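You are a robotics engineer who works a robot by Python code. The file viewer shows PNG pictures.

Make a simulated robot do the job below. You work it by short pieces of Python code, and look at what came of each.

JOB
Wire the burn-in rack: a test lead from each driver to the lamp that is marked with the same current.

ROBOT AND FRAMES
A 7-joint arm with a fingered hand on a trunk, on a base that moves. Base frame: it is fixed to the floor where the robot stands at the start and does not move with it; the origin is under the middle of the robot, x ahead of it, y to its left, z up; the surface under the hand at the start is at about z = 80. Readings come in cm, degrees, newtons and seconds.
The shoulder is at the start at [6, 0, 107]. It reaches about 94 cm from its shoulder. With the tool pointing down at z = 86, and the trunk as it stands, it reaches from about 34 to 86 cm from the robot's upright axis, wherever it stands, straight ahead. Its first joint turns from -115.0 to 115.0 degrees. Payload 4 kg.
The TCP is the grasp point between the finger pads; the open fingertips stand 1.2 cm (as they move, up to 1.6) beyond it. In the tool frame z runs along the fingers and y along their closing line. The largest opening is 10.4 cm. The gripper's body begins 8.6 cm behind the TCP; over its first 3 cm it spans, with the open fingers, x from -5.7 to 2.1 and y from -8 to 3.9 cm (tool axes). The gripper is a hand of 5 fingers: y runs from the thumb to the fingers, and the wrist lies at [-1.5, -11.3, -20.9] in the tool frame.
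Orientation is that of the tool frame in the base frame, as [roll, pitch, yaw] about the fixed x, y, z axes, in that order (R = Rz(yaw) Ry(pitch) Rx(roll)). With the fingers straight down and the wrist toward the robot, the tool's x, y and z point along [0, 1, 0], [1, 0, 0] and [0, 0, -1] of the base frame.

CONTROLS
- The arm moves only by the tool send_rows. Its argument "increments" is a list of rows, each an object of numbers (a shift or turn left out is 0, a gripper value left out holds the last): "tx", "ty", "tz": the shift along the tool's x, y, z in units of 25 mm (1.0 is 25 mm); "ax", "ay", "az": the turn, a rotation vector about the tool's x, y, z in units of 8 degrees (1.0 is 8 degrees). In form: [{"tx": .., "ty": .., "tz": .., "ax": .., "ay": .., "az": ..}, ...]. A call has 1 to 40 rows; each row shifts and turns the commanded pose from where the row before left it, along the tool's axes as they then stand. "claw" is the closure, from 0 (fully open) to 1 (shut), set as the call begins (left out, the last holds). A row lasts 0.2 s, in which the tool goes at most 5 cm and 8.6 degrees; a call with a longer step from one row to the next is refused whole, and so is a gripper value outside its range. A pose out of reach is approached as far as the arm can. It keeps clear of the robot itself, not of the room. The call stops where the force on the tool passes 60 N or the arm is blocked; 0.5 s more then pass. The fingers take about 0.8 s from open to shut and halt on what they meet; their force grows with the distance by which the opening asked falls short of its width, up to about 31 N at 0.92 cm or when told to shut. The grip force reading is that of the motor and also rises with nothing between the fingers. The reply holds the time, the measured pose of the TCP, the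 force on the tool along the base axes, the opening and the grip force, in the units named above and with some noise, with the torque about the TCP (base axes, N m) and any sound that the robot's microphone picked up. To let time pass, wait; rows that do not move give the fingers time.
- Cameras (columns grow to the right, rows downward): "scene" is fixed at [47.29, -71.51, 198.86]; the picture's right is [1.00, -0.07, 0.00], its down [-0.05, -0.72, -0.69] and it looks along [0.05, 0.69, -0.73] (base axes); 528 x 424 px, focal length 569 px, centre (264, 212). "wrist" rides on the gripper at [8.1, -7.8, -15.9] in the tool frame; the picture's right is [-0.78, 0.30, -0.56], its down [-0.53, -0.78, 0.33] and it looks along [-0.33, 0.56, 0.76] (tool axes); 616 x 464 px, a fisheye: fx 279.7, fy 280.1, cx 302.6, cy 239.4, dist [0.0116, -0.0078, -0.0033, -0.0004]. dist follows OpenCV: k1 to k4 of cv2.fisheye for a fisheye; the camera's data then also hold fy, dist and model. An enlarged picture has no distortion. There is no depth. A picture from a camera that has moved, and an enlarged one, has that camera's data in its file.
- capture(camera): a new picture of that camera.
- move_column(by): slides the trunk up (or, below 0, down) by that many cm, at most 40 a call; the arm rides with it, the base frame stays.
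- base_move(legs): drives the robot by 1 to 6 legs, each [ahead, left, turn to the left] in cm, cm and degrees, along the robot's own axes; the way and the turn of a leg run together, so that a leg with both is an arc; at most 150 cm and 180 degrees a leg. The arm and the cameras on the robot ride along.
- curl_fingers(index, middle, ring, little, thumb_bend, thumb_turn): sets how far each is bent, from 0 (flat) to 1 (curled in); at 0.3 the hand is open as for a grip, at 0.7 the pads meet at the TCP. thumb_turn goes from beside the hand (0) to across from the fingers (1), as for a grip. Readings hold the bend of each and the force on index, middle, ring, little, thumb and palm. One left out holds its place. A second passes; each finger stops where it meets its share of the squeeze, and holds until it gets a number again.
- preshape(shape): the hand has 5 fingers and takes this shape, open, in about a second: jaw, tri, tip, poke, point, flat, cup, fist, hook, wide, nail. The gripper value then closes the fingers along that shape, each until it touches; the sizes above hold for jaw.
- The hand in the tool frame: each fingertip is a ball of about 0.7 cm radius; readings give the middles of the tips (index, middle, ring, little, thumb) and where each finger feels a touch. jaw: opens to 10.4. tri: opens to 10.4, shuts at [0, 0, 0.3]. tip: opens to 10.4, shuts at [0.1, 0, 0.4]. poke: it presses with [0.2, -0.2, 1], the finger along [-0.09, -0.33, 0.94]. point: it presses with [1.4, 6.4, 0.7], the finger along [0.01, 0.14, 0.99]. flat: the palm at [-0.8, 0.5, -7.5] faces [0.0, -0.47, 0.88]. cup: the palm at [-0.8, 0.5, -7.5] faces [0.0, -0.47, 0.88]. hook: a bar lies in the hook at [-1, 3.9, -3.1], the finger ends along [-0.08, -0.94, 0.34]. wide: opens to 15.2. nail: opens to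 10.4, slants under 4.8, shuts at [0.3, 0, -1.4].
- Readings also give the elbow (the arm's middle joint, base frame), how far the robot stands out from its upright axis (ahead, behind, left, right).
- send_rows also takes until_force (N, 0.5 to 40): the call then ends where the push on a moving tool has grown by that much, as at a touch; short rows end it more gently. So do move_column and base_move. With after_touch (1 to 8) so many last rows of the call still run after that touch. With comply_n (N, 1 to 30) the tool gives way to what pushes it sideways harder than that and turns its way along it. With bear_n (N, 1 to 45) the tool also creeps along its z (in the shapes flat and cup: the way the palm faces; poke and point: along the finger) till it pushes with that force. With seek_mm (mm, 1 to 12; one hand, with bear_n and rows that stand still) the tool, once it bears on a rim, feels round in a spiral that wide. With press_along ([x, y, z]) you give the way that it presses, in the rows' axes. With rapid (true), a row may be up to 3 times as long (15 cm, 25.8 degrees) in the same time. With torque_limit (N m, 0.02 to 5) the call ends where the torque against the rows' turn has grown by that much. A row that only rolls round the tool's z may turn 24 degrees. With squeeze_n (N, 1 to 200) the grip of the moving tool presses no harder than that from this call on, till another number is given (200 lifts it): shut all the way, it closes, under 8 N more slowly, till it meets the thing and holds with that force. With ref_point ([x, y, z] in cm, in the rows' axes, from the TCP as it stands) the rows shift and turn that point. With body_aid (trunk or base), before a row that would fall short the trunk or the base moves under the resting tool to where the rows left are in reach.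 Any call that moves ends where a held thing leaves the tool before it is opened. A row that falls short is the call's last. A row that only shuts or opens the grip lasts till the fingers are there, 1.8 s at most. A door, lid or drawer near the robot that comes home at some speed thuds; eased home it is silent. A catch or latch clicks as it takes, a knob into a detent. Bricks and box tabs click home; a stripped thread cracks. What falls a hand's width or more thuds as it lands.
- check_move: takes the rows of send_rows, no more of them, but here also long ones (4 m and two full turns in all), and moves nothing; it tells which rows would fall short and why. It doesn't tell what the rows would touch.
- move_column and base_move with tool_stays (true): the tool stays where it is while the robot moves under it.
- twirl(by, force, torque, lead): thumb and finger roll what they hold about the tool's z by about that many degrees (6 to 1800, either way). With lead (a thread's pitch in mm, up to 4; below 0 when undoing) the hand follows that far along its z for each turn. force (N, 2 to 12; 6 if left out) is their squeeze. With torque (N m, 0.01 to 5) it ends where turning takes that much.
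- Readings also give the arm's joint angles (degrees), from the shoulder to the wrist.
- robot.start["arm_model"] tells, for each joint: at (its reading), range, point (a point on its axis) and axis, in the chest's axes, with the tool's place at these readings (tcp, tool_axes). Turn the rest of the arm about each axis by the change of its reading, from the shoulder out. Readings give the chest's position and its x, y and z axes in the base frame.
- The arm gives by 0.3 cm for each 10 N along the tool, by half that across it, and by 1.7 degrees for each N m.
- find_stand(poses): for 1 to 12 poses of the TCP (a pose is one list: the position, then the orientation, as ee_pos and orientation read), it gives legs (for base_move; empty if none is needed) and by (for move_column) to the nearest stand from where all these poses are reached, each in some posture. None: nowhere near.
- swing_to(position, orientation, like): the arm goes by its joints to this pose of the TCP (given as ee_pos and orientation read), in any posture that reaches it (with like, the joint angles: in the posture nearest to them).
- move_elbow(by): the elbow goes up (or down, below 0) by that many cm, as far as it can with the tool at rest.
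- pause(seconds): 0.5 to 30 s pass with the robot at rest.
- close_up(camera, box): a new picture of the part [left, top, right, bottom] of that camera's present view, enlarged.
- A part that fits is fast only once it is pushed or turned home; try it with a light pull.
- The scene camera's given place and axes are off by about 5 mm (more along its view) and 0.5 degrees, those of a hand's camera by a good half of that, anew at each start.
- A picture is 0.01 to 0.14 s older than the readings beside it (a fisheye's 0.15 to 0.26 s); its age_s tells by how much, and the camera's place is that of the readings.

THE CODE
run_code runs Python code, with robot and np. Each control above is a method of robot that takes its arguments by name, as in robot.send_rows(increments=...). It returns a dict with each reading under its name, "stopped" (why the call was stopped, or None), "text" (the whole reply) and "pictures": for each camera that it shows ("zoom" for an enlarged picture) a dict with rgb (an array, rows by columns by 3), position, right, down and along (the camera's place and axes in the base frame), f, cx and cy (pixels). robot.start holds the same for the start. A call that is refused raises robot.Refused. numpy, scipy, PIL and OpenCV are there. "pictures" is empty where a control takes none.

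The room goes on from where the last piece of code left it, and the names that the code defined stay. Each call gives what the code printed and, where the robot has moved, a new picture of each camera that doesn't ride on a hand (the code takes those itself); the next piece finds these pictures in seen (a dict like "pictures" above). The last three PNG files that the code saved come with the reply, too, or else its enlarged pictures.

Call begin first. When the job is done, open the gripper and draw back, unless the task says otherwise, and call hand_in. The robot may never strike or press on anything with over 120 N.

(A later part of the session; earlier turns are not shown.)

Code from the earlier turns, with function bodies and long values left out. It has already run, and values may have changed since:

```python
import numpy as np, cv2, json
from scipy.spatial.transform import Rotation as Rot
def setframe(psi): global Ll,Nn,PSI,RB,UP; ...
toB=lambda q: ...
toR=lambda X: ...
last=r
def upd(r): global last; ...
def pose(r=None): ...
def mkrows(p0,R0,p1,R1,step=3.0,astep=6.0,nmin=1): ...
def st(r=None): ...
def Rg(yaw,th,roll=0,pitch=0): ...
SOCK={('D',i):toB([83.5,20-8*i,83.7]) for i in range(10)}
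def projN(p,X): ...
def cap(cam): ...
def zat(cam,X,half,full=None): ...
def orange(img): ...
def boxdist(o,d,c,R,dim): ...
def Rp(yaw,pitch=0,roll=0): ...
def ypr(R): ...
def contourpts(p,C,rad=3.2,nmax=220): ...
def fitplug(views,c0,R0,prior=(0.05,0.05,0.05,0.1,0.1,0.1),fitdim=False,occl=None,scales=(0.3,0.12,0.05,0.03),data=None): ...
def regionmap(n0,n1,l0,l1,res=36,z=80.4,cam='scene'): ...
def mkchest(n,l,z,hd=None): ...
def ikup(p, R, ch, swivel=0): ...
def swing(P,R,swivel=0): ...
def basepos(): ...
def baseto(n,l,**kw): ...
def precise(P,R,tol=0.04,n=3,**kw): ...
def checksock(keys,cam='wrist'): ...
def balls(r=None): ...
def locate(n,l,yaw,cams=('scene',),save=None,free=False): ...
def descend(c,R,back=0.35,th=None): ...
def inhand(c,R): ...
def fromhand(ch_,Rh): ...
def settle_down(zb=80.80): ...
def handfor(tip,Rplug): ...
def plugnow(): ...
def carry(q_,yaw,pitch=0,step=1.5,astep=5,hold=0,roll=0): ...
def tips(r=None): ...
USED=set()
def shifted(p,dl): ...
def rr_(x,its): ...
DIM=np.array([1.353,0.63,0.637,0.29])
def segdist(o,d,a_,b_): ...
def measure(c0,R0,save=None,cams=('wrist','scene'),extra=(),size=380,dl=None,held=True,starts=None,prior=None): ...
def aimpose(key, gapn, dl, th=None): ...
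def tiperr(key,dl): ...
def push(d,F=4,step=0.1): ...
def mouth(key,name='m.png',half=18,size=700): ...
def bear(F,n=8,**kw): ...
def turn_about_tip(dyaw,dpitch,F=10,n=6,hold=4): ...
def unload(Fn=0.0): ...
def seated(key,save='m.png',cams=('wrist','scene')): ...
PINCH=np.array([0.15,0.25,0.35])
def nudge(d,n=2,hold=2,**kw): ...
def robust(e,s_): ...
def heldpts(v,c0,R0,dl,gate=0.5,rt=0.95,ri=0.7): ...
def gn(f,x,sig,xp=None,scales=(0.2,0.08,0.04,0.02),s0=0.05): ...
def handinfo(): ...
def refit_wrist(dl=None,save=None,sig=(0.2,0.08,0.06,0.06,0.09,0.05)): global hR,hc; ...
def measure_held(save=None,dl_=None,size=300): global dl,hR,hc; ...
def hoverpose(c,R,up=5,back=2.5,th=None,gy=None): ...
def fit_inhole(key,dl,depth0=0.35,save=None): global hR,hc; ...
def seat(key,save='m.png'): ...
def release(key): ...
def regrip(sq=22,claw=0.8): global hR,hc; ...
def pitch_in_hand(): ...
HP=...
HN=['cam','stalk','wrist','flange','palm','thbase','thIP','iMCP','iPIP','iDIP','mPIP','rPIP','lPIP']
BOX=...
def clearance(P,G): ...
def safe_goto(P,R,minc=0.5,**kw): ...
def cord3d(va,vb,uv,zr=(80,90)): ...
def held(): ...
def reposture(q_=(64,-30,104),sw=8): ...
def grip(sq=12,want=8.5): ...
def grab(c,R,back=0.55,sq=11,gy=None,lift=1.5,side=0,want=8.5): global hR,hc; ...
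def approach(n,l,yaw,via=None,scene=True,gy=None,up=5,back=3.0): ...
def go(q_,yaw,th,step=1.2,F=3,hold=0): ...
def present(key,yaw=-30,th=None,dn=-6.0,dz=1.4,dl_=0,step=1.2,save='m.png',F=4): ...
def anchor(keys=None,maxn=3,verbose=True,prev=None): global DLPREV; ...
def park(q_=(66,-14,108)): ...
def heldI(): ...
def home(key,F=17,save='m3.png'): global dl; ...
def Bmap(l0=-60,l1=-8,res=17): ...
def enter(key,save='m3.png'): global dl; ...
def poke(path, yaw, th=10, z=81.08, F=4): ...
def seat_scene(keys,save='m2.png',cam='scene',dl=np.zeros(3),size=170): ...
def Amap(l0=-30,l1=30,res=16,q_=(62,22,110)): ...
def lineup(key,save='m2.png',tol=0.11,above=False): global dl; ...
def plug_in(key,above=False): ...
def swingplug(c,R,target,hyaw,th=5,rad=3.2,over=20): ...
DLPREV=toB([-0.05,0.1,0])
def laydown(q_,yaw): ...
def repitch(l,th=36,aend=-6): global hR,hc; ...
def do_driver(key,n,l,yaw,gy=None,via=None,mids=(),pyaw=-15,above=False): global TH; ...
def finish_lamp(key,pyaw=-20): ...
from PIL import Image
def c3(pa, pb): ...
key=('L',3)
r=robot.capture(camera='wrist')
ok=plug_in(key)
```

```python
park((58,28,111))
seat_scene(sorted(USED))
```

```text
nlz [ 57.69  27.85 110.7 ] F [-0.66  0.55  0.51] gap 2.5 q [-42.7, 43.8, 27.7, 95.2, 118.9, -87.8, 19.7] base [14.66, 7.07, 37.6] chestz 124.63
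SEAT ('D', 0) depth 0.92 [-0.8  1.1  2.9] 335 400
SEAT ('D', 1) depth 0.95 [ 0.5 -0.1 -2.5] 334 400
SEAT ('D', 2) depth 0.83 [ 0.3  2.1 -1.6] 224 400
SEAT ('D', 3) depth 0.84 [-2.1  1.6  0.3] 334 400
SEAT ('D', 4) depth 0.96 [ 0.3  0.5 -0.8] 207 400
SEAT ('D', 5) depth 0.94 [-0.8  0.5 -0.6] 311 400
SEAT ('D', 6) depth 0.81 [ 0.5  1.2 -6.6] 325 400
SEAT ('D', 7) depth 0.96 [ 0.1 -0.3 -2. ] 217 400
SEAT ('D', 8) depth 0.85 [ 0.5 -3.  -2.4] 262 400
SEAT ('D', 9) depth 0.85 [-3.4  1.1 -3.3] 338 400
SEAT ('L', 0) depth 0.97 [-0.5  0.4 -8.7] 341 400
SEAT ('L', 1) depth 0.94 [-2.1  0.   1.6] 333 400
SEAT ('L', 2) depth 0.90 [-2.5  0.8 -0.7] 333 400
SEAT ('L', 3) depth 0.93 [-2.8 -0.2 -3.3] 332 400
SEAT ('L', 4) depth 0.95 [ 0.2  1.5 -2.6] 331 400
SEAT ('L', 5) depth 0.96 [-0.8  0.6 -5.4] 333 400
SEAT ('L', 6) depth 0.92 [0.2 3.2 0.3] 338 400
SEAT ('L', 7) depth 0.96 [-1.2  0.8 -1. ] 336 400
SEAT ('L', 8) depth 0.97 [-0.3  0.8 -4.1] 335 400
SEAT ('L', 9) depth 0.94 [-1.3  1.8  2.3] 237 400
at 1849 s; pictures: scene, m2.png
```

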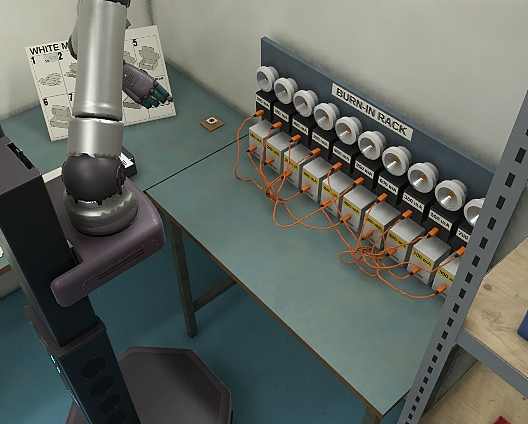

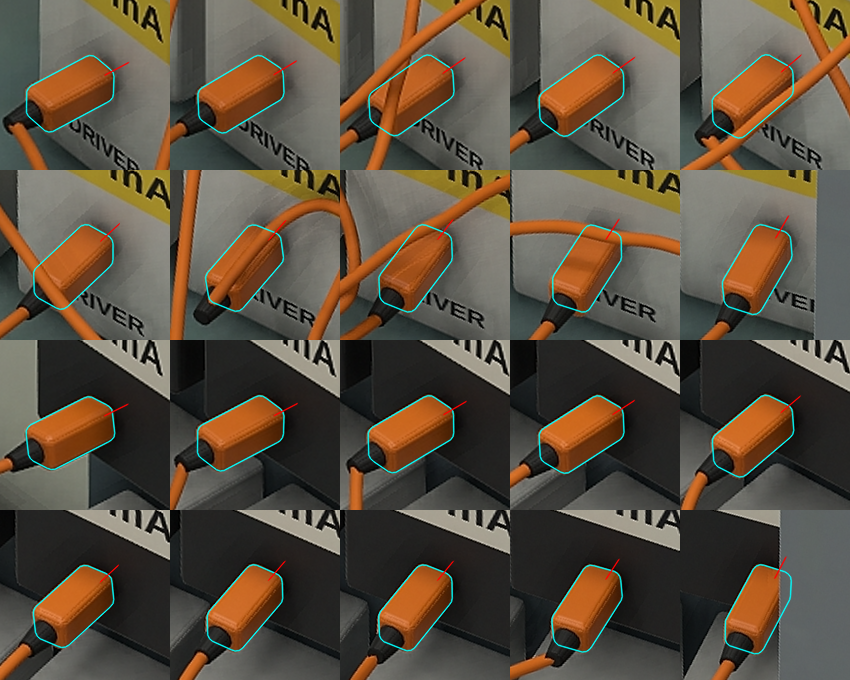

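```python
key=('L',0); c=SOCK[key]-DIM[0]*Nn; R=Rp(0)
upd(robot.move_elbow(by=3))
G=Rg(0,36); Pg=c-0.45*Nn+0.35*UP-G@PINCH-DLPREV
print(toR(Pg),DLPREV)
assert safe_goto(Pg+toB([-6,0.5,8]),G)
assert safe_goto(Pg+toB([-2.5,0,4]),G,step=1.2,hold=3); st()
seat(key,'m3.png')
Image.fromarray(zat('wrist',c,70)['rgb']).save('b.png')
```

```text
[83.33 20.   96.65] [ 0.08  0.01 -0.01]
nlz [ 80.92  20.14 100.52] F [ 0.2  -0.07  0.19] gap 2.5 q [-30.5, 63.6, 11.4, 70.1, 111.6, -68.7, -1.1] base [14.66, 7.07, 37.6] chestz 124.86
anchor [ 0.07 -0.04 -0.01] [] []
SEAT ('L', 0) depth 0.91 [ 1.1  1.4 -5. ] 257 300
at 1854 s; pictures: scene, m3.png, b.png
```

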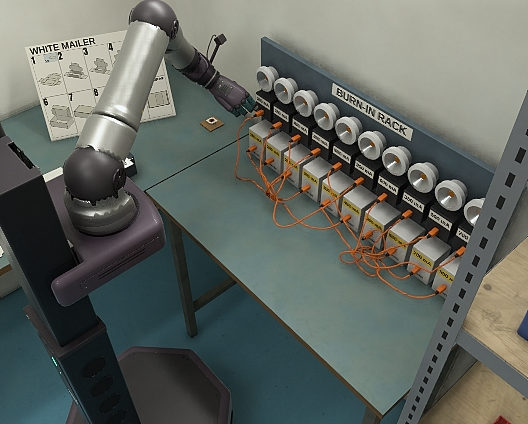

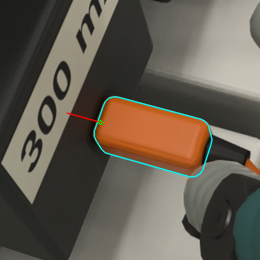

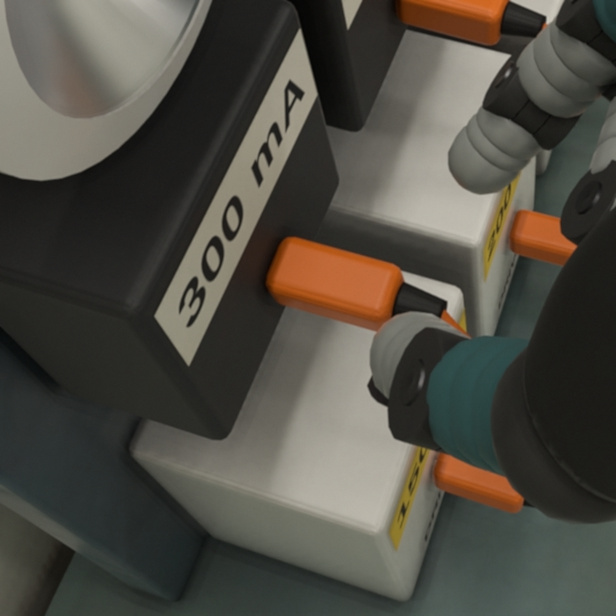

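```python
r=safe_goto(Pg+toB([-0.4,0,2.2]),G,step=0.6,until_force=3); assert r and not r.get('stopped')
r=safe_goto(Pg,G,step=0.4,until_force=3,hold=3); assert r and not r.get('stopped')
st(); print(last['finger forces'])
r=upd(robot.send_rows(increments=[{}]*5,claw=1.0,squeeze_n=13)); print(r['finger forces'],toR(r['mean force']),r['finger_gap'])
def look():
    v=zat('wrist',SOCK[key]-0.8*Nn,30); return v['rgb']
ims=[look()]; seat(key,None)
for k in range(5):
    r=nudge(toB([-0.08,0,0]),n=1,hold=4); F=toR(r['mean force']); print('n',toR(pose()[0])[0],'F',F,r['finger forces'][0]); seat(key,None)
    if F[0]>3.2: break
ims.append(look()); Image.fromarray(np.hstack(ims)).save('b.png')
```

```text
nlz [83.2  19.85 96.55] F [0.09 0.06 0.15] gap 2.5 q [-29.5, 70.6, 11.2, 63.0, 110.7, -67.3, -2.5] base [14.66, 7.07, 37.6] chestz 124.86
[0.0, 0.1, 0.1, 0.0, 0.0, 0.1]
[12.7, 0.0, 0.1, 0.0, 12.9, 0.0] [ 0.07 -0.04 -0.18] 0.57
anchor [ 0.07 -0.04 -0.01] [] []
SEAT ('L', 0) depth 0.96 [ 2.4  3.4 -2.3] 209 300
n 83.20373214714375 F [0.11 0.1  0.06] 12.7
anchor [ 0.07 -0.04 -0.01] [] []
SEAT ('L', 0) depth 0.96 [ 2.5  3.4 -2.3] 208 300
n 83.17192789555962 F [ 1.83  0.36 -0.08] 12.3
anchor [ 0.07 -0.04 -0.01] [] []
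SEAT ('L', 0) depth 0.96 [ 2.5  3.5 -0.9] 205 300
n 83.13365332741463 F [ 3.54  0.46 -0.06] 12.2
anchor [ 0.07 -0.04 -0.01] [] []
SEAT ('L', 0) depth 0.84 [ 3.   4.7 -1.6] 209 300
at 1863 s; pictures: scene, b.png
```

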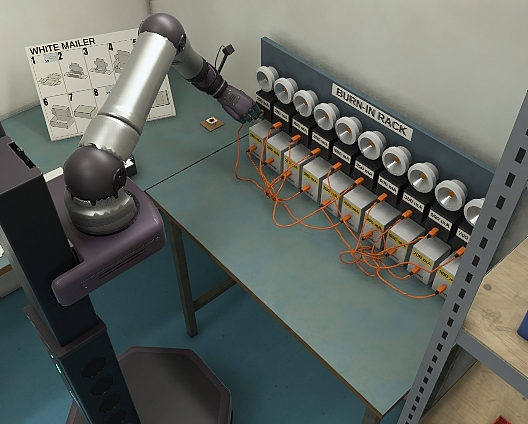

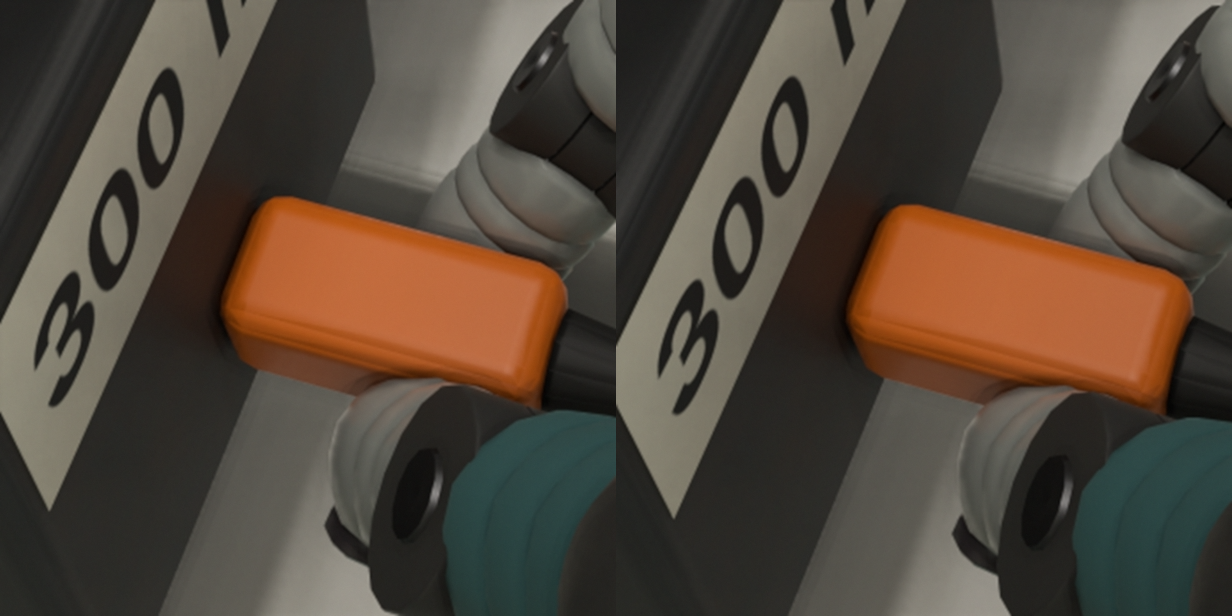

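```python
def shift(a,b,box):
    g=lambda im: cv2.GaussianBlur(im.astype(np.float32).mean(2),(0,0),1.5)
    A,B=g(a),g(b); x0,y0,x1,y1=box; m=cv2.matchTemplate(B,A[y0:y1,x0:x1],cv2.TM_CCOEFF_NORMED); j=np.unravel_index(m.argmax(),m.shape)
    return np.array([j[1]-x0,j[0]-y0])
ref=ims[0]
def rel():
    im=look(); s1=shift(ref,im,(60,70,200,300)); s2=shift(ref,im,(205,180,400,340)); return im,s1,s2,s2-s1
for k in range(4):
    r=nudge(toB([-0.06,0,0]),n=1,hold=4); F=toR(r['mean force']); im,s1,s2,d=rel(); print('F',F,r['finger forces'][0],s1,s2,'plug vs face px',d)
    if F[0]>5.5 or abs(d[0])>20: break
Image.fromarray(np.hstack([ref,im])).save('b.png')
```

```text
F [ 4.1   0.69 -0.28] 12.1 [8 8] [10  8] plug vs face px [2 0]
F [3.77 0.81 0.12] 12.2 [7 9] [10  8] plug vs face px [ 3 -1]
F [ 5.22  0.38 -0.17] 12.2 [11  6] [14  5] plug vs face px [ 3 -1]
F [5.98 0.48 0.19] 12.3 [-8 14] [-5 13] plug vs face px [ 3 -1]
at 1868 s; pictures: scene, b.png
```

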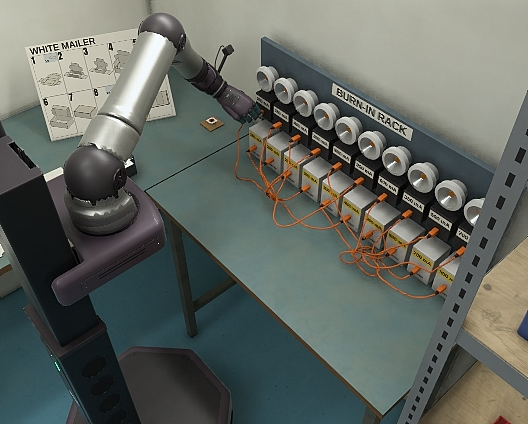

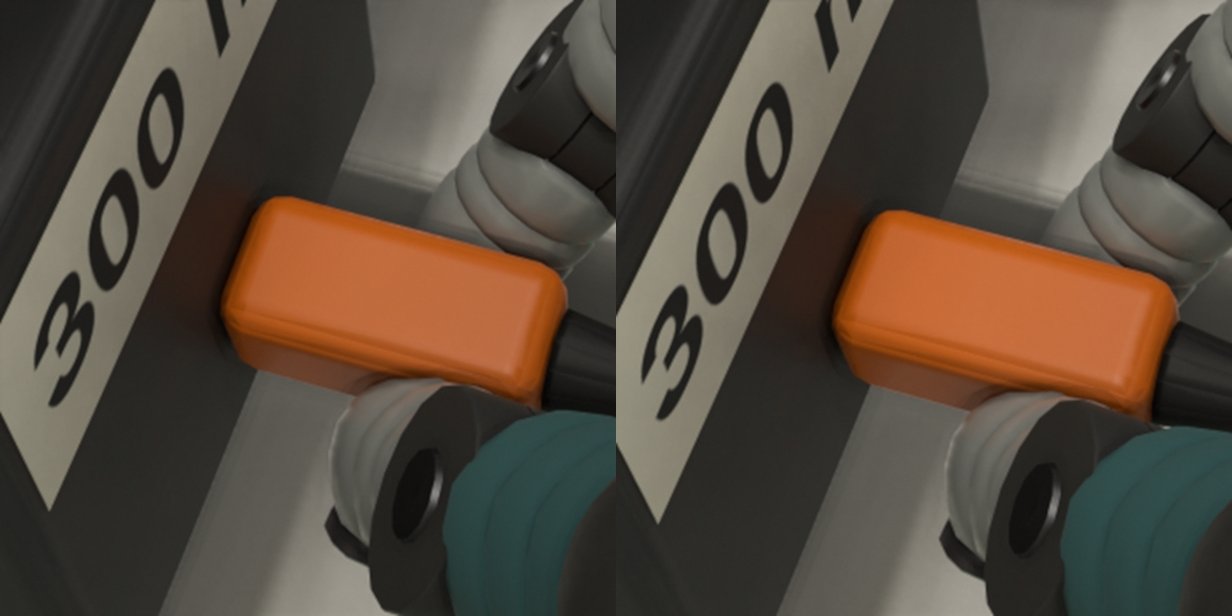

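```python
for k in range(3):
    r=nudge(toB([0.2,0,0]),n=1,hold=3); F=toR(r['mean force']); im,s1,s2,d=rel(); print('F',F,r['finger forces'][0],'plug vs face px',d)
p,G=pose(); r=upd(robot.send_rows(increments=[{}]*6,bear_n=12,press_along=[float(x) for x in G.T@Nn])); im,s1,s2,d=rel(); print(toR(r['ft_force']),r['finger forces'],d)
release(key); seat(key,'m3.png')
print(np.array([G@np.array([8.1,-7.8,-15.9])]))
for yaw in (0,-30,-60,-90):
    for th in (20,36,55):
        G_=Rg(yaw,th); print(yaw,th,'cam',toR(G_@np.array([8.1,-7.8,-15.9])),'look',toR(G_@np.array([-0.33,0.56,0.76])),'wrist',toR(G_@np.array([-1.5,-11.3,-20.9])))
```

```text
F [4.16 0.06 0.07] 12.8 plug vs face px [ 5 -2]
F [ 0.15 -0.22  0.35] 13.1 plug vs face px [ 5 -2]
F [-4.53 -1.21 -0.03] 13.1 plug vs face px [ 5 -6]
[-11.91  -0.6    0.1 ] [13.7, 0.0, 0.0, 0.1, 12.3, 0.0] [-1 -8]
eased F [-2.9  -0.18  0.3 ]
anchor [ 0.07 -0.04 -0.01] [] []
SEAT ('L', 0) depth 0.93 [-0.5  1.5 -1.1] 264 300
[[-6.73  4.6  17.69]]
0 20 cam [ 2.17  7.8  17.71] look [-0.05 -0.56 -0.83] wrist [-8.56 11.3  19.13]
0 36 cam [-2.79  7.8  17.62] look [ 0.18 -0.56 -0.81] wrist [-13.5   11.3   16.03]
0 55 cam [-8.38  7.8  15.75] look [ 0.43 -0.56 -0.71] wrist [-17.98  11.3   10.76]
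-30 20 cam [ 5.78  5.67 17.71] look [-0.32 -0.46 -0.83] wrist [-1.76 14.06 19.13]
-30 36 cam [ 1.48  8.15 17.62] look [-0.12 -0.57 -0.81] wrist [-6.04 16.54 16.03]
-30 55 cam [-3.36 10.94 15.75] look [ 0.1  -0.7  -0.71] wrist [-9.92 18.78 10.76]
-60 20 cam [ 7.84  2.02 17.71] look [-0.51 -0.24 -0.83] wrist [ 5.51 13.06 19.13]
-60 36 cam [ 5.36  6.32 17.62] look [-0.4  -0.44 -0.81] wrist [ 3.04 17.34 16.03]
-60 55 cam [ 2.57 11.16 15.75] look [-0.27 -0.66 -0.71] wrist [ 0.8  21.22 10.76]
-90 20 cam [ 7.8  -2.17 17.71] look [-0.56  0.05 -0.83] wrist [11.3   8.56 19.13]
-90 36 cam [ 7.8   2.79 17.62] look [-0.56 -0.18 -0.81] wrist [11.3  13.5  16.03]
-90 55 cam [ 7.8   8.38 15.75] look [-0.56 -0.43 -0.71] wrist [11.3  17.98 10.76]
at 1878 s; pictures: scene, m3.png
```

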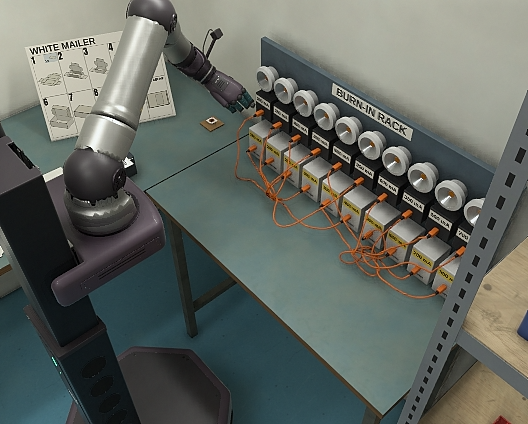

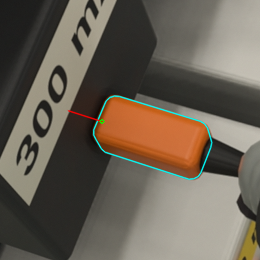

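```python
CAMT=np.array([8.1,-7.8,-15.9])
def camto(q_,yaw=-30,th=22):
    G=Rg(yaw,th); P=toB(q_)-G@CAMT; print('tcp',toR(P)); r=safe_goto(P,G,step=2,until_force=4,hold=3); assert r and not r.get('stopped'); return r
def gapshots(keys,half=22,size=330):
    full=cap('wrist'); out=[]
    for k in keys:
        v=zat('wrist',SOCK[k]-0.6*Nn+0.3*UP,half,full); im=Image.fromarray(v['rgb']).resize((size,size),Image.LANCZOS)
        ImageDraw.Draw(im).text((4,4),str(k),fill=(0,255,255)); out.append(np.array(im))
    return out
from PIL import ImageDraw
assert safe_goto(toB([72,18,104]),Rg(-15,30))
camto((81.3,16,118)); st()
o=gapshots([('D',0),('D',1),('D',2),('D',3),('D',4),('D',5)])
Image.fromarray(np.vstack([np.hstack(o[:3]),np.hstack(o[3:])])).save('a.png')
r=robot.capture(camera='wrist'); Image.fromarray(r['pictures']['wrist']['rgb']).resize((1232,928)).save('b.png')
```

```text
tcp [ 76.05  10.02 100.22]
nlz [ 76.36   9.8  100.49] F [ 0.21 -0.04 -0.28] gap 2.67 q [-18.8, 63.1, 16.0, 66.5, 131.4, -84.1, -2.8] base [14.66, 7.07, 37.6] chestz 124.83
at 1884 s; pictures: scene, a.png, b.png
```

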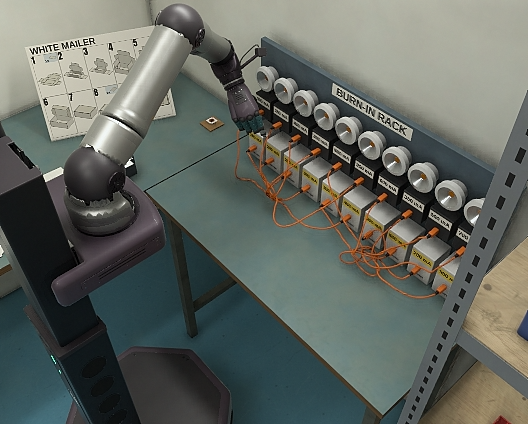

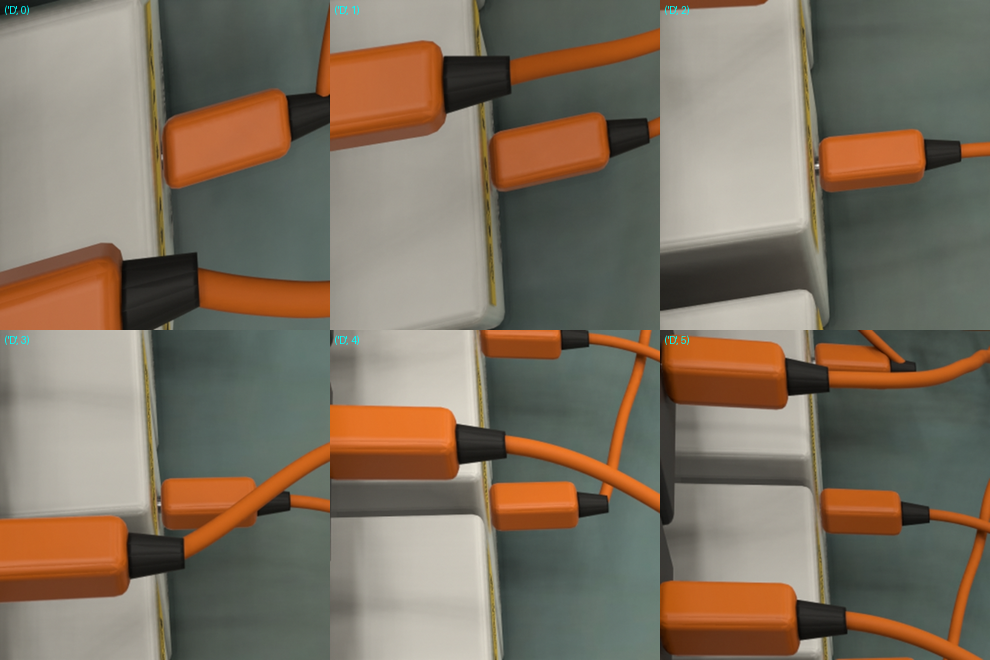

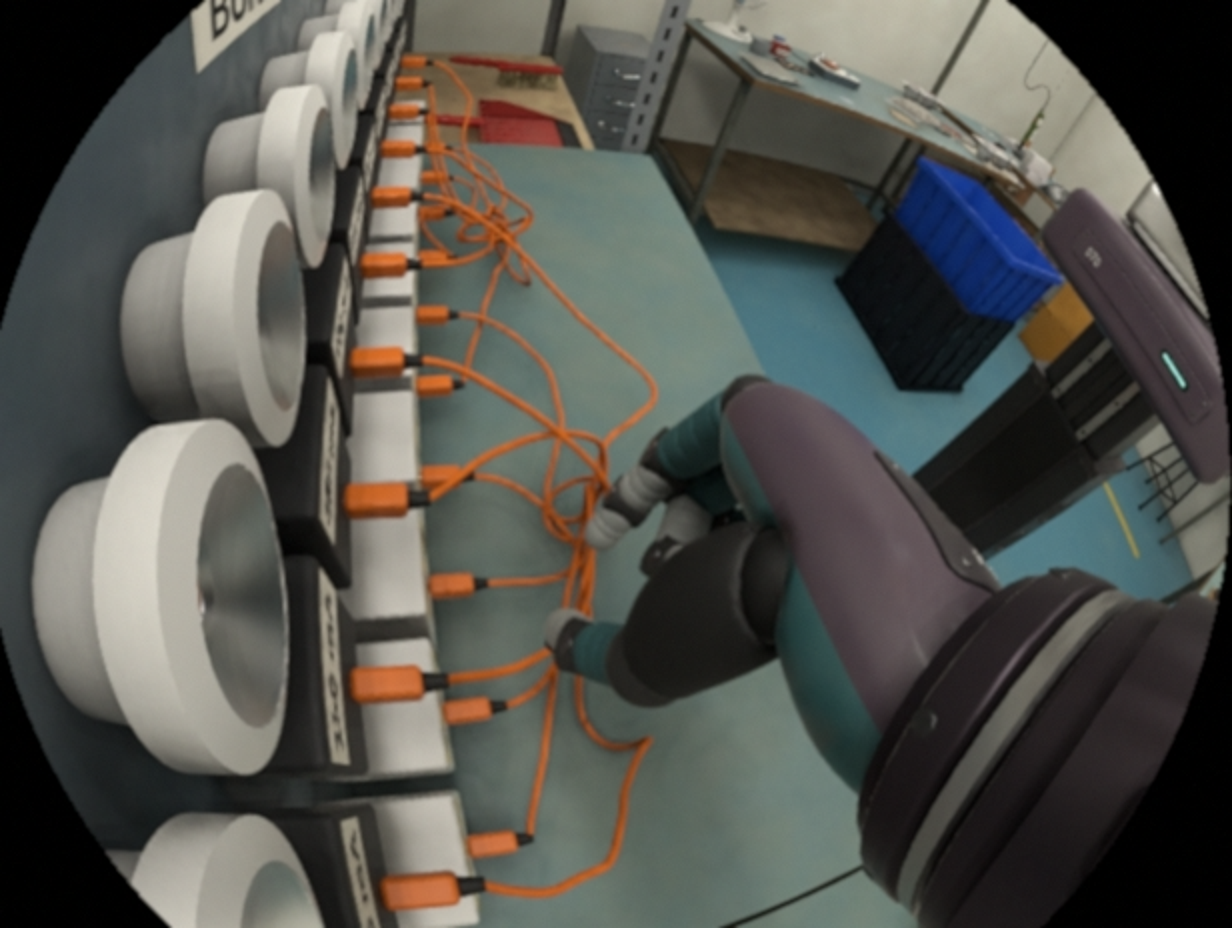

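```python
VIEWS=[cap('wrist')]
for q_,yaw,th in (((70,2,102),0,36),((58,6,100),-10,50),((60,-14,102),35,45),((70,-14,103),-20,30),((58,-22,102),20,50)):
    assert safe_goto(toB(q_),Rg(yaw,th),hold=3); VIEWS.append(cap('wrist'))
    if abs(last['joint angles'][2])>20: upd(robot.move_elbow(by=4))
    st()
Image.fromarray(np.vstack([np.hstack([v['rgb'] for v in VIEWS[i:i+3]]) for i in (0,3)])).save('a.png')
```

```text
nlz [ 69.94   2.05 101.87] F [ 0.11  0.03 -0.33] gap 2.67 q [-20.5, 43.7, 5.7, 113.2, 95.8, -52.0, 19.5] base [14.66, 7.07, 37.6] chestz 124.78
nlz [ 57.92   6.23 100.03] F [-0.82  0.02  0.28] gap 2.67 q [-38.1, 51.0, 10.3, 122.4, 101.7, -68.3, 57.4] base [14.66, 7.07, 37.6] chestz 124.78
nlz [ 59.89 -13.8  101.95] F [ 0.66 -0.13 -0.5 ] gap 2.67 q [13.5, 44.2, -16.5, 141.8, -19.9, -63.5, 70.2] base [14.66, 7.07, 37.6] chestz 124.77
nlz [ 70.08 -14.1  103.04] F [-0.41  0.16 -0.19] gap 2.67 q [-20.6, 43.9, -19.6, 108.3, 121.8, -39.2, -2.6] base [14.66, 7.07, 37.6] chestz 124.81
nlz [ 58.12 -22.29 102.08] F [0.35 0.62 0.7 ] gap 2.67 q [31.7, 46.0, -9.6, 140.2, -16.4, -66.3, 68.7] base [14.66, 7.07, 37.6] chestz 124.76
at 1899 s; pictures: scene, a.png
```

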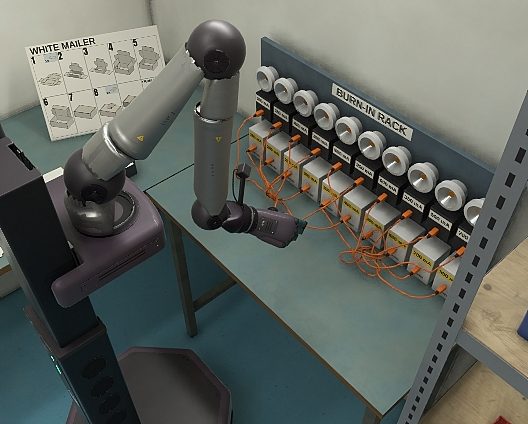

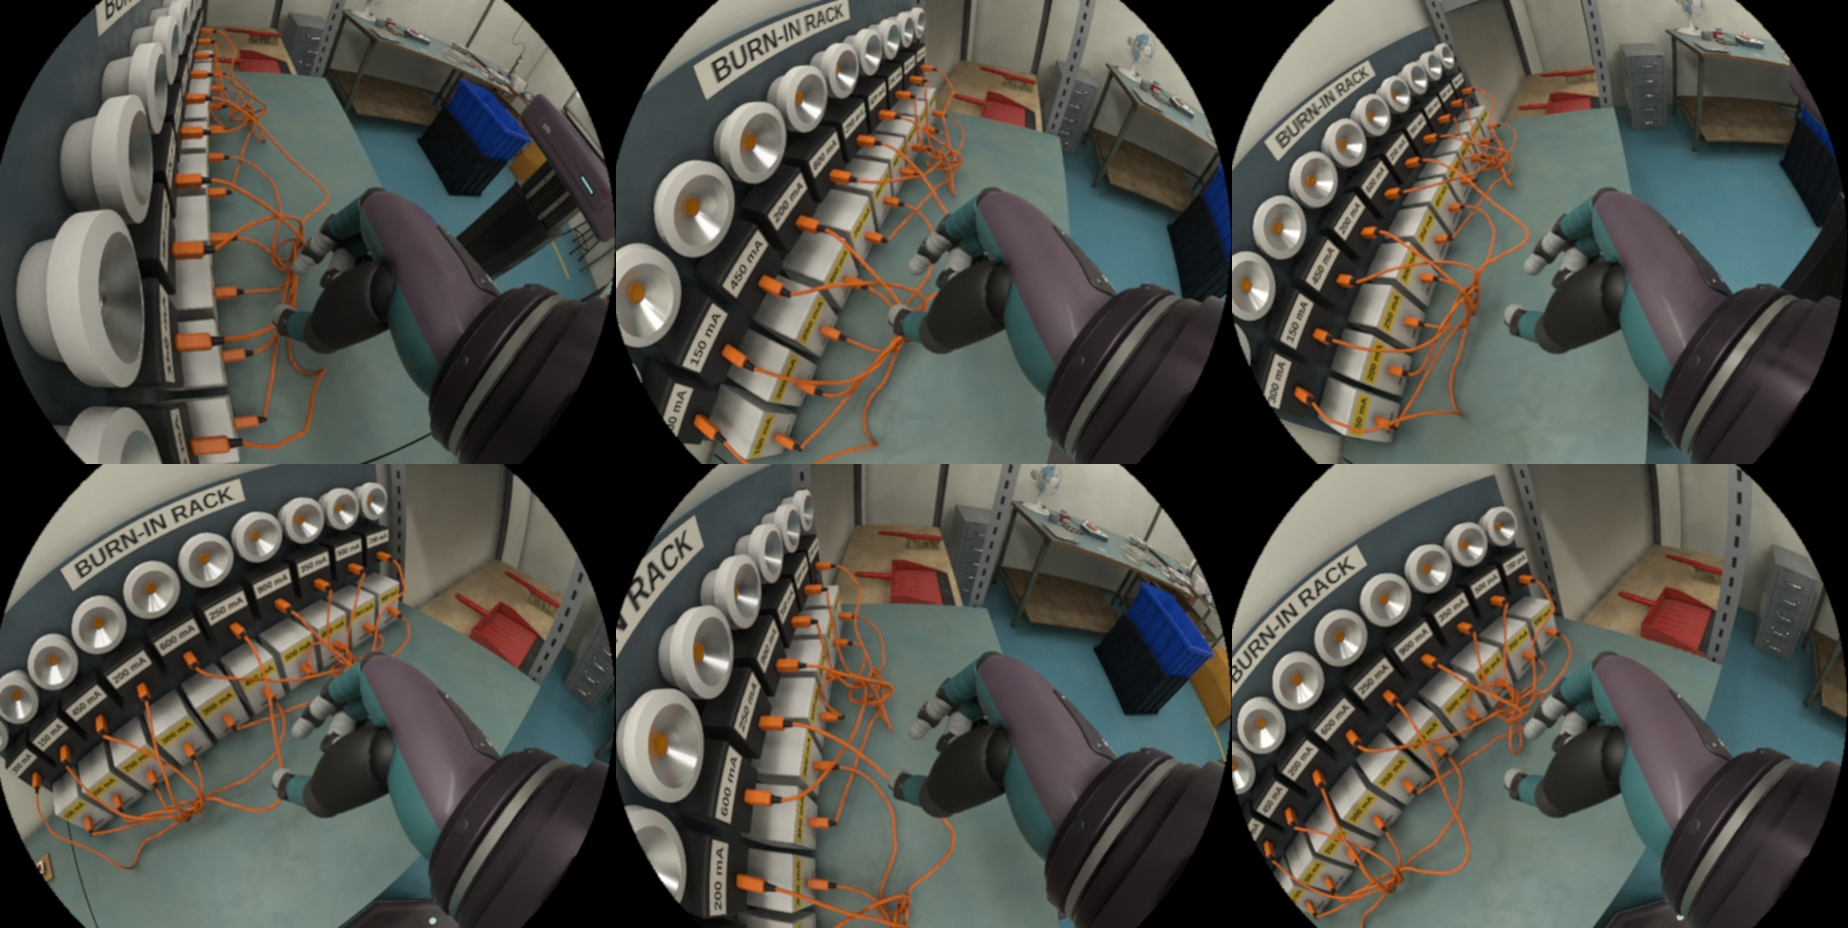

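```python
print(HN); print(HP); print(BOX)
park((58,26,111))
SV=[zat('scene',toB([72,l_,88]),85) for l_ in (8,-36)]
hm=np.zeros((464,616),np.uint8); cv2.fillPoly(hm,[np.array([[286,268],[325,215],[368,183],[400,190],[450,230],[497,288],[540,280],[616,295],[616,464],[428,464],[425,400],[388,335],[325,355],[298,342],[268,325],[270,302],[312,302],[318,275]])],1)
def carve(views,l0,l1,res=0.3,minv=3):
    g=np.stack(np.meshgrid(np.arange(58,85.5,res),np.arange(l0,l1,res),np.arange(80.1,98.5,res),indexing='ij'),-1).reshape(-1,3)
    g=g[~((g[:,0]>82.2)&(g[:,2]<93))]
    X=g@RB.T; cnt=np.zeros(len(g),int); miss=np.zeros(len(g),int); idx=np.arange(len(g))
    for v in views:
        m=orange(v['rgb'])>0.55; dt=cv2.distanceTransform((~m).astype(np.uint8),cv2.DIST_L2,3); H_,W_=m.shape
        q=projN(v,X[idx]); dist=np.linalg.norm(X[idx]-v['position'],axis=1)
        ok=(q[:,0]>2)&(q[:,0]<W_-3)&(q[:,1]>2)&(q[:,1]<H_-3)&((X[idx]-v['position'])@v['along']>0)
        u=np.clip(q.round().astype(int),0,[W_-1,H_-1])
        if v.get('model')=='fisheye': ok&=(hm[u[:,1],u[:,0]]==0)&(np.hypot(q[:,0]-v['cx'],q[:,1]-v['cy'])<295)
        hit=dt[u[:,1],u[:,0]]<=0.5+0.16*v['f']/dist
        cnt[idx[ok&hit]]+=1; miss[idx[ok&~hit]]+=1; idx=idx[miss[idx]==0]
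    return g[(miss==0)&(cnt>=minv)]
CL=carve(SV+VIEWS,-60,26,minv=4); print(CL.shape)
def plotc(C,l0,l1,s=16,extra=None,name='m.png'):
    Wd=int((l1-l0)*s); top=np.full((int(29*s),Wd,3),30,np.uint8); fr=np.full((int(20*s),Wd,3),45,np.uint8)
    col=cv2.applyColorMap(np.clip((C[:,2]-80)/17*255,0,255).astype(np.uint8)[:,None],cv2.COLORMAP_JET)[:,0,::-1]
    for j in np.argsort(C[:,2]): cv2.circle(top,(int((l1-C[j,1])*s),int((86-C[j,0])*s)),3,tuple(int(t) for t in col[j]),-1)
    col=cv2.applyColorMap(np.clip((C[:,0]-62)/22*255,0,255).astype(np.uint8)[:,None],cv2.COLORMAP_JET)[:,0,::-1]
    for j in np.argsort(-C[:,0]): cv2.circle(fr,(int((l1-C[j,1])*s),int((99.5-C[j,2])*s)),3,tuple(int(t) for t in col[j]),-1)
    if extra is not None:
        for x in extra:
            cv2.circle(top,(int((l1-x[1])*s),int((86-x[0])*s)),int(x[3]*s),(220,220,220),1); cv2.circle(fr,(int((l1-x[1])*s),int((99.5-x[2])*s)),int(x[3]*s),(220,220,220),1)
    for l_ in range(int(np.ceil(l0/5)*5),int(l1),5): cv2.putText(top,str(l_),(int((l1-l_)*s)-8,top.shape[0]-4),0,0.4,(255,255,0)); cv2.line(top,(int((l1-l_)*s),top.shape[0]-22),(int((l1-l_)*s),top.shape[0]-16),(255,255,0))
    for n_ in range(60,86,5): cv2.putText(top,'-%d'%n_,(0,int((86-n_)*s)+4),0,0.4,(255,255,0))
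    for z_ in range(80,99,5): cv2.putText(fr,'-%d'%z_,(0,int((99.5-z_)*s)+4),0,0.4,(255,255,0))
    Image.fromarray(np.vstack([top,fr])).save(name)
plotc(CL,-58,26)
```

```text
['cam', 'stalk', 'wrist', 'flange', 'palm', 'thbase', 'thIP', 'iMCP', 'iPIP', 'iDIP', 'mPIP', 'rPIP', 'lPIP']
[[  8.4  -8.4 -16.7   2.8]
 [  4.5  -8.  -16.3   1. ]
 [ -1.5 -11.3 -20.9   5.5]
 [ -1.5  -7.5 -16.    4.5]
 [ -1.7   0.   -9.5   4. ]
 [  0.5  -4.3  -7.    2. ]
 [  0.3  -3.4  -2.5   1.1]
 [  1.3   2.8  -8.    1.1]
 [  0.9   3.4  -3.3   1. ]
 [  0.4   2.6  -1.1   0.9]
 [ -1.1   3.2  -2.3   1. ]
 [ -2.8   3.2  -2.7   1. ]
 [ -4.5   3.   -4.    1. ]]
{'driver': ([82.5, -56, 70], [120, 23.4, 90.0]), 'board': ([89.8, -58, 70], [120, 26, 124]), 'shelf': ([50, -120, 0], [58.5, -63, 250]), 'shelf2': ([50, -120, 0], [120, -66, 250]), 'shelf3': ([50, -120, 97], [120, -63, 250]), 'shelf4': ([84, -120, 0], [120, -63, 250]), 'lamp': ([85.5, -56, 94.2], [120, 23.4, 110.2])}
nlz [ 58.14  26.   111.07] F [-0.01  0.13  0.06] gap 2.67 q [-44.8, 40.6, 21.8, 98.0, 121.5, -83.8, 17.8] base [14.66, 7.07, 37.6] chestz 124.69
(15541, 3)
at 1904 s; pictures: scene, m.png
```

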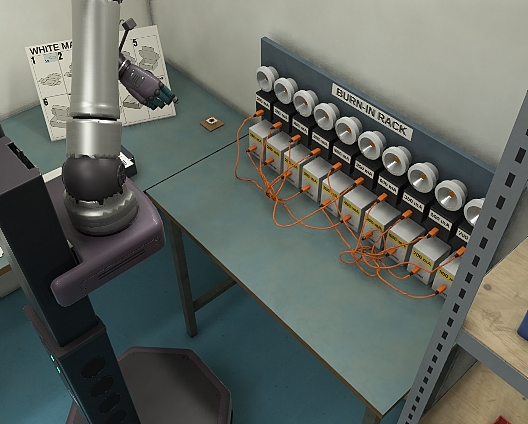

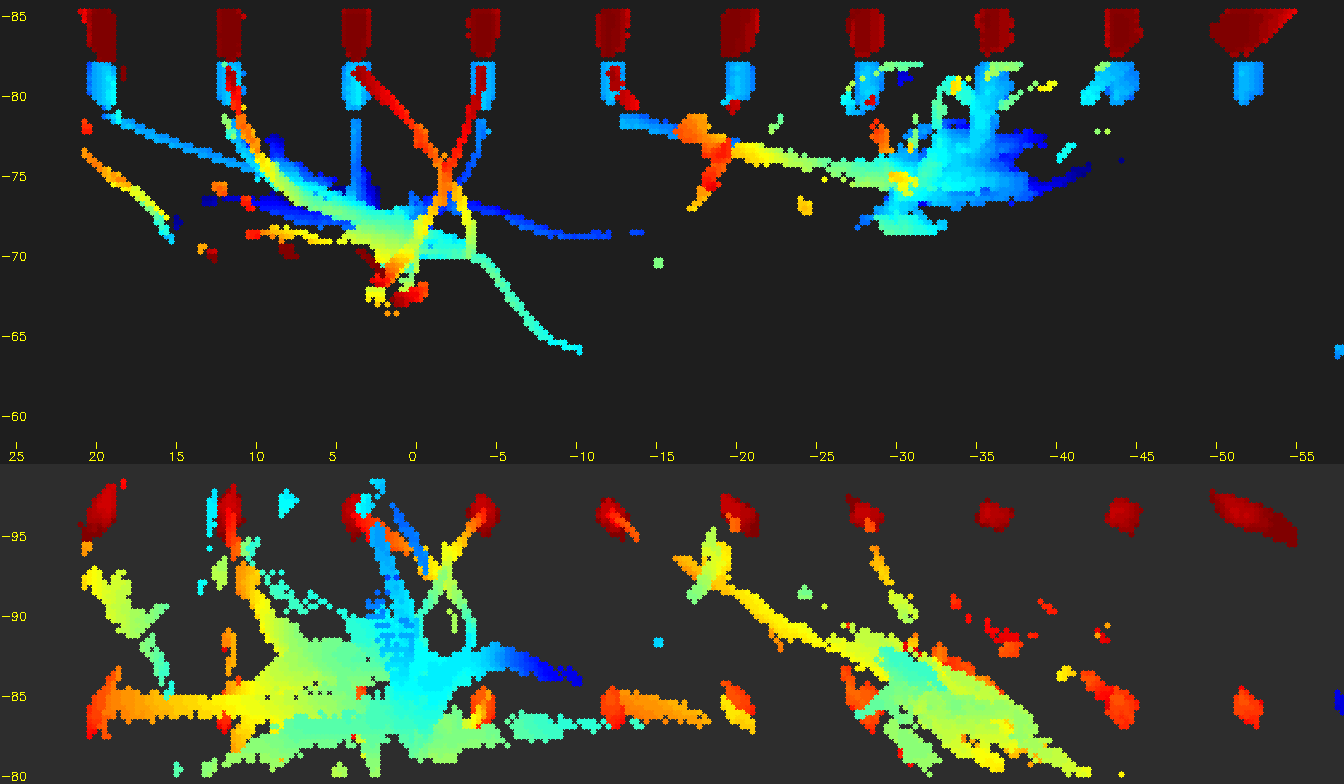

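```python
from scipy.spatial import cKDTree
def seg(a,b,r0,r1,n=4): return [list(np.array(a)+(np.array(b)-a)*t)+[r0+(r1-r0)*t] for t in np.linspace(0,1,n)]
HS=np.array(list(map(list,HP))+seg([0.2,1.6,0.3],[0.4,2.6,-1.1],.8,.9,2)+seg([0.4,2.6,-1.1],[0.9,3.6,-3.3],.9,1,3)+seg([0.9,3.6,-3.3],[1.3,2.8,-8],1,1.1)+seg([0,-1.7,0.2],[0.3,-3.4,-2.5],.8,1.1)+seg([0.3,-3.4,-2.5],[0.5,-4.3,-7],1.1,2)
  +sum([seg([x,3.2,z],[x,2.8,-8.3],1,1.1)+seg([x,3.2,z],[x,0.3,z-0.7],1,.9,3)+seg([x,0.3,z-0.7],[x+0.3,-0.3,z-3.6],.9,.8,3) for x,z in ((-1.1,-2.3),(-2.8,-2.7),(-4.5,-4))],[])+[[-1.6,-3.7,-12.7,4.2]])
def Gp(yaw,th,roll): return Rot.from_rotvec(np.radians(roll)*Nn).as_matrix()@Rg(yaw,th)
def pinchpose(key,G,back=0.55,up=0.15):
    c=SOCK[key]-DIM[0]*Nn; u=-G[:,2]-(-G[:,2]@Nn)*Nn; u/=np.linalg.norm(u)
    return c-back*Nn+up*u-G@PINCH-DLPREV
def handR(P,G): return np.c_[(P+HS[:,:3]@G.T)@RB,HS[:,3]]
def pen(P,G,T):
    H=handR(P,G); d,_=T.query(H[:,:3]); return np.maximum(0,H[:,3]+0.2-d)
def cordsonly(C,key):
    s=toR(SOCK[key]); return C[~((abs(C[:,1]-s[1])<1.3)&(C[:,0]>77.3)&(abs(C[:,2]-s[2])<1.6))]
def search(key,C,yaws=(-20,-10,0,10,20),ths=(20,28,36,44,52),rolls=(-40,-30,-20,-10,0,10,20,30,40),top=6):
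    T=cKDTree(cordsonly(C,key)); res=[]
    for y in yaws:
        for t in ths:
            for ro in rolls:
                G=Gp(y,t,ro); P=pinchpose(key,G); cl=clearance(P+0.3*Nn,G)
                if cl[0]<0.5 or (handR(P,G)[:,2]-HS[:,3]).min()<80.8: continue
                s=(pen(P,G,T)**2).sum(); s2=max((pen(P-k*G[:,2],G,T)**2).sum() for k in (2,4,6,8,10))
                res.append((round(s+0.5*s2+0.002*y*y,2),round(s,2),round(s2,2),y,t,ro,cl))
    res.sort(); [print(r) for r in res[:top]]; return res
print(toR(Gp(0,36,25)@[0,0,-10]))
r3=search(('D',3),CL); print(); r2=search(('D',2),CL)
G=Gp(*r3[0][3:6]); plotc(CL,-22,24,s=20,extra=handR(pinchpose(('D',3),G),G),name='a.png')
G=Gp(*r2[0][3:6]); plotc(CL,-22,24,s=20,extra=handR(pinchpose(('D',2),G),G),name='b.png')
```

```text
[-5.88 -3.42  7.33]
(np.float64(0.0), np.float64(0.0), np.float64(0.0), 0, 28, 40, (1.2, 'driver', 'iDIP'))
(np.float64(0.0), np.float64(0.0), np.float64(0.0), 0, 36, 40, (1.4, 'driver', 'iDIP'))
(np.float64(0.2), np.float64(0.0), np.float64(0.0), -10, 28, 40, (1.1, 'driver', 'thIP'))
(np.float64(0.2), np.float64(0.0), np.float64(0.0), -10, 36, 40, (1.5, 'driver', 'thIP'))
(np.float64(0.2), np.float64(0.0), np.float64(0.0), 10, 20, 30, (0.6, 'driver', 'iDIP'))
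(np.float64(0.2), np.float64(0.0), np.float64(0.0), 10, 28, 30, (0.8, 'driver', 'iDIP'))

(np.float64(6.85), np.float64(3.91), np.float64(5.48), 10, 20, 0, (0.6, 'driver', 'iDIP'))
(np.float64(8.68), np.float64(3.2), np.float64(10.57), -10, 28, 20, (1.1, 'driver', 'thIP'))
(np.float64(8.69), np.float64(3.3), np.float64(10.37), -10, 28, 10, (1.1, 'driver', 'thIP'))
(np.float64(10.98), np.float64(6.26), np.float64(9.04), 10, 20, 10, (0.6, 'driver', 'iDIP'))
(np.float64(13.15), np.float64(5.77), np.float64(14.37), -10, 28, 30, (1.1, 'driver', 'thIP'))
(np.float64(15.71), np.float64(9.38), np.float64(12.66), 0, 28, 10, (1.2, 'driver', 'iDIP'))
at 1904 s; pictures: a.png, b.png
```

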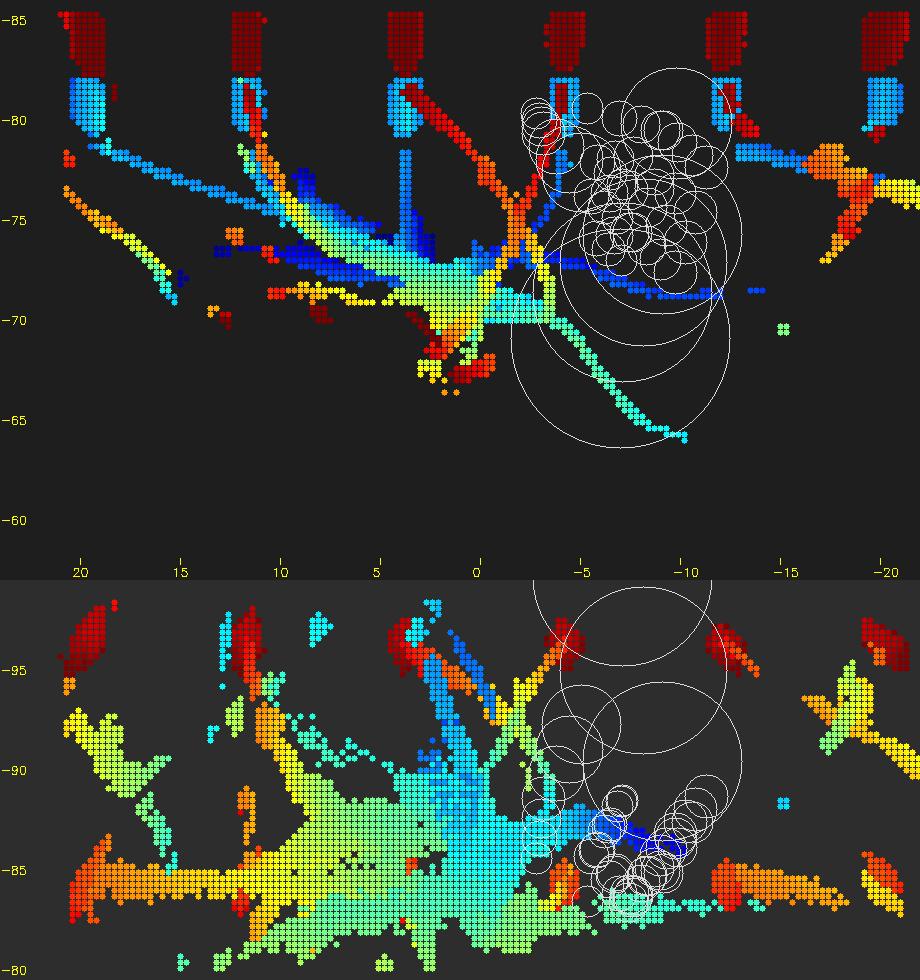

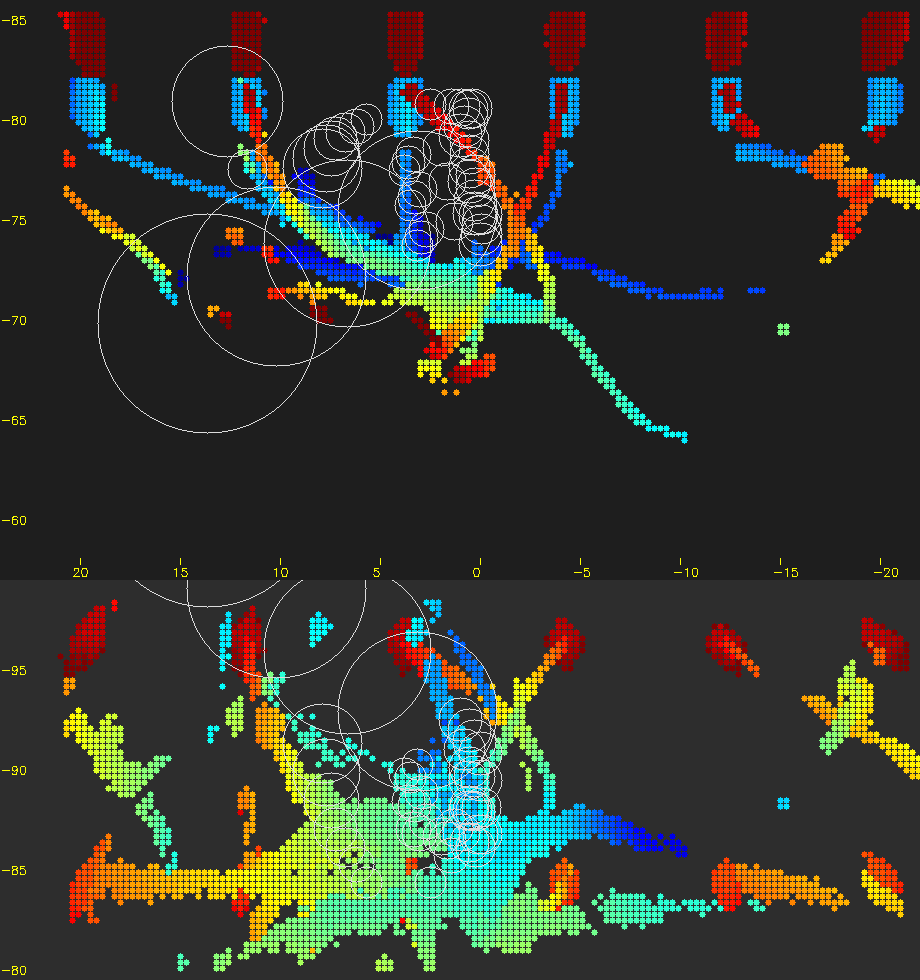

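```python
key=('D',3); G=Gp(5,30,35); P=pinchpose(key,G,back=0.6); z_=G[:,2]
print(toR(P),toR(P-17*z_),clearance(P,G))
upd(robot.send_rows(increments=[{}]*3,claw=0.80))
assert safe_goto(toB([66,-8,105]),Rg(0,35))
if abs(last['joint angles'][2])>18: upd(robot.move_elbow(by=4))
print(robot.check_move(increments=mkrows(*pose(),P,G,3,6)[:40])['text'][:300])
r=safe_goto(toB([71.5,-11,101]),G,step=2,until_force=3); assert r and not r.get('stopped'); st()
r=safe_goto(P-9*z_,G,step=1,until_force=2.5); assert r and not r.get('stopped')
r=safe_goto(P-3*z_,G,step=0.8,until_force=2.5,hold=3); st(); print(last['finger forces'])
r=robot.capture(camera='wrist'); Image.fromarray(r['pictures']['wrist']['rgb']).resize((1232,928)).save('b.png')
Image.fromarray(zat('scene',toB([76,-6,90]),60)['rgb']).save('a.png')
```

```text
[80.16 -4.24 84.57] [ 71.69 -13.3   96.21] (1.4, 'driver', 'iDIP')
every row is in reach
fingertips at the last pose, as now bent (base frame): [[67.5, 44.4, 83.2], [65.2, 41.7, 87.6], [63.6, 40.7, 87.7], [62.6, 39.9, 87.6], [65.5, 46.5, 85.4]]
nlz [ 71.64 -11.24 100.93] F [ 0.39  0.84 -0.4 ] gap 2.03 q [15.4, 38.4, 0.6, 113.8, 66.3, 2.6, 24.0] base [14.66, 7.07, 37.6] chestz 124.79
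nlz [78.87 -5.98 86.33] F [ 0.31 -0.   -0.18] gap 2.03 q [20.7, 67.6, 18.5, 94.1, 58.3, -15.5, 26.1] base [14.66, 7.07, 37.6] chestz 124.79
[0.0, 0.1, 0.0, 0.1, 0.0, 0.0]
at 1922 s; pictures: scene, b.png, a.png
```

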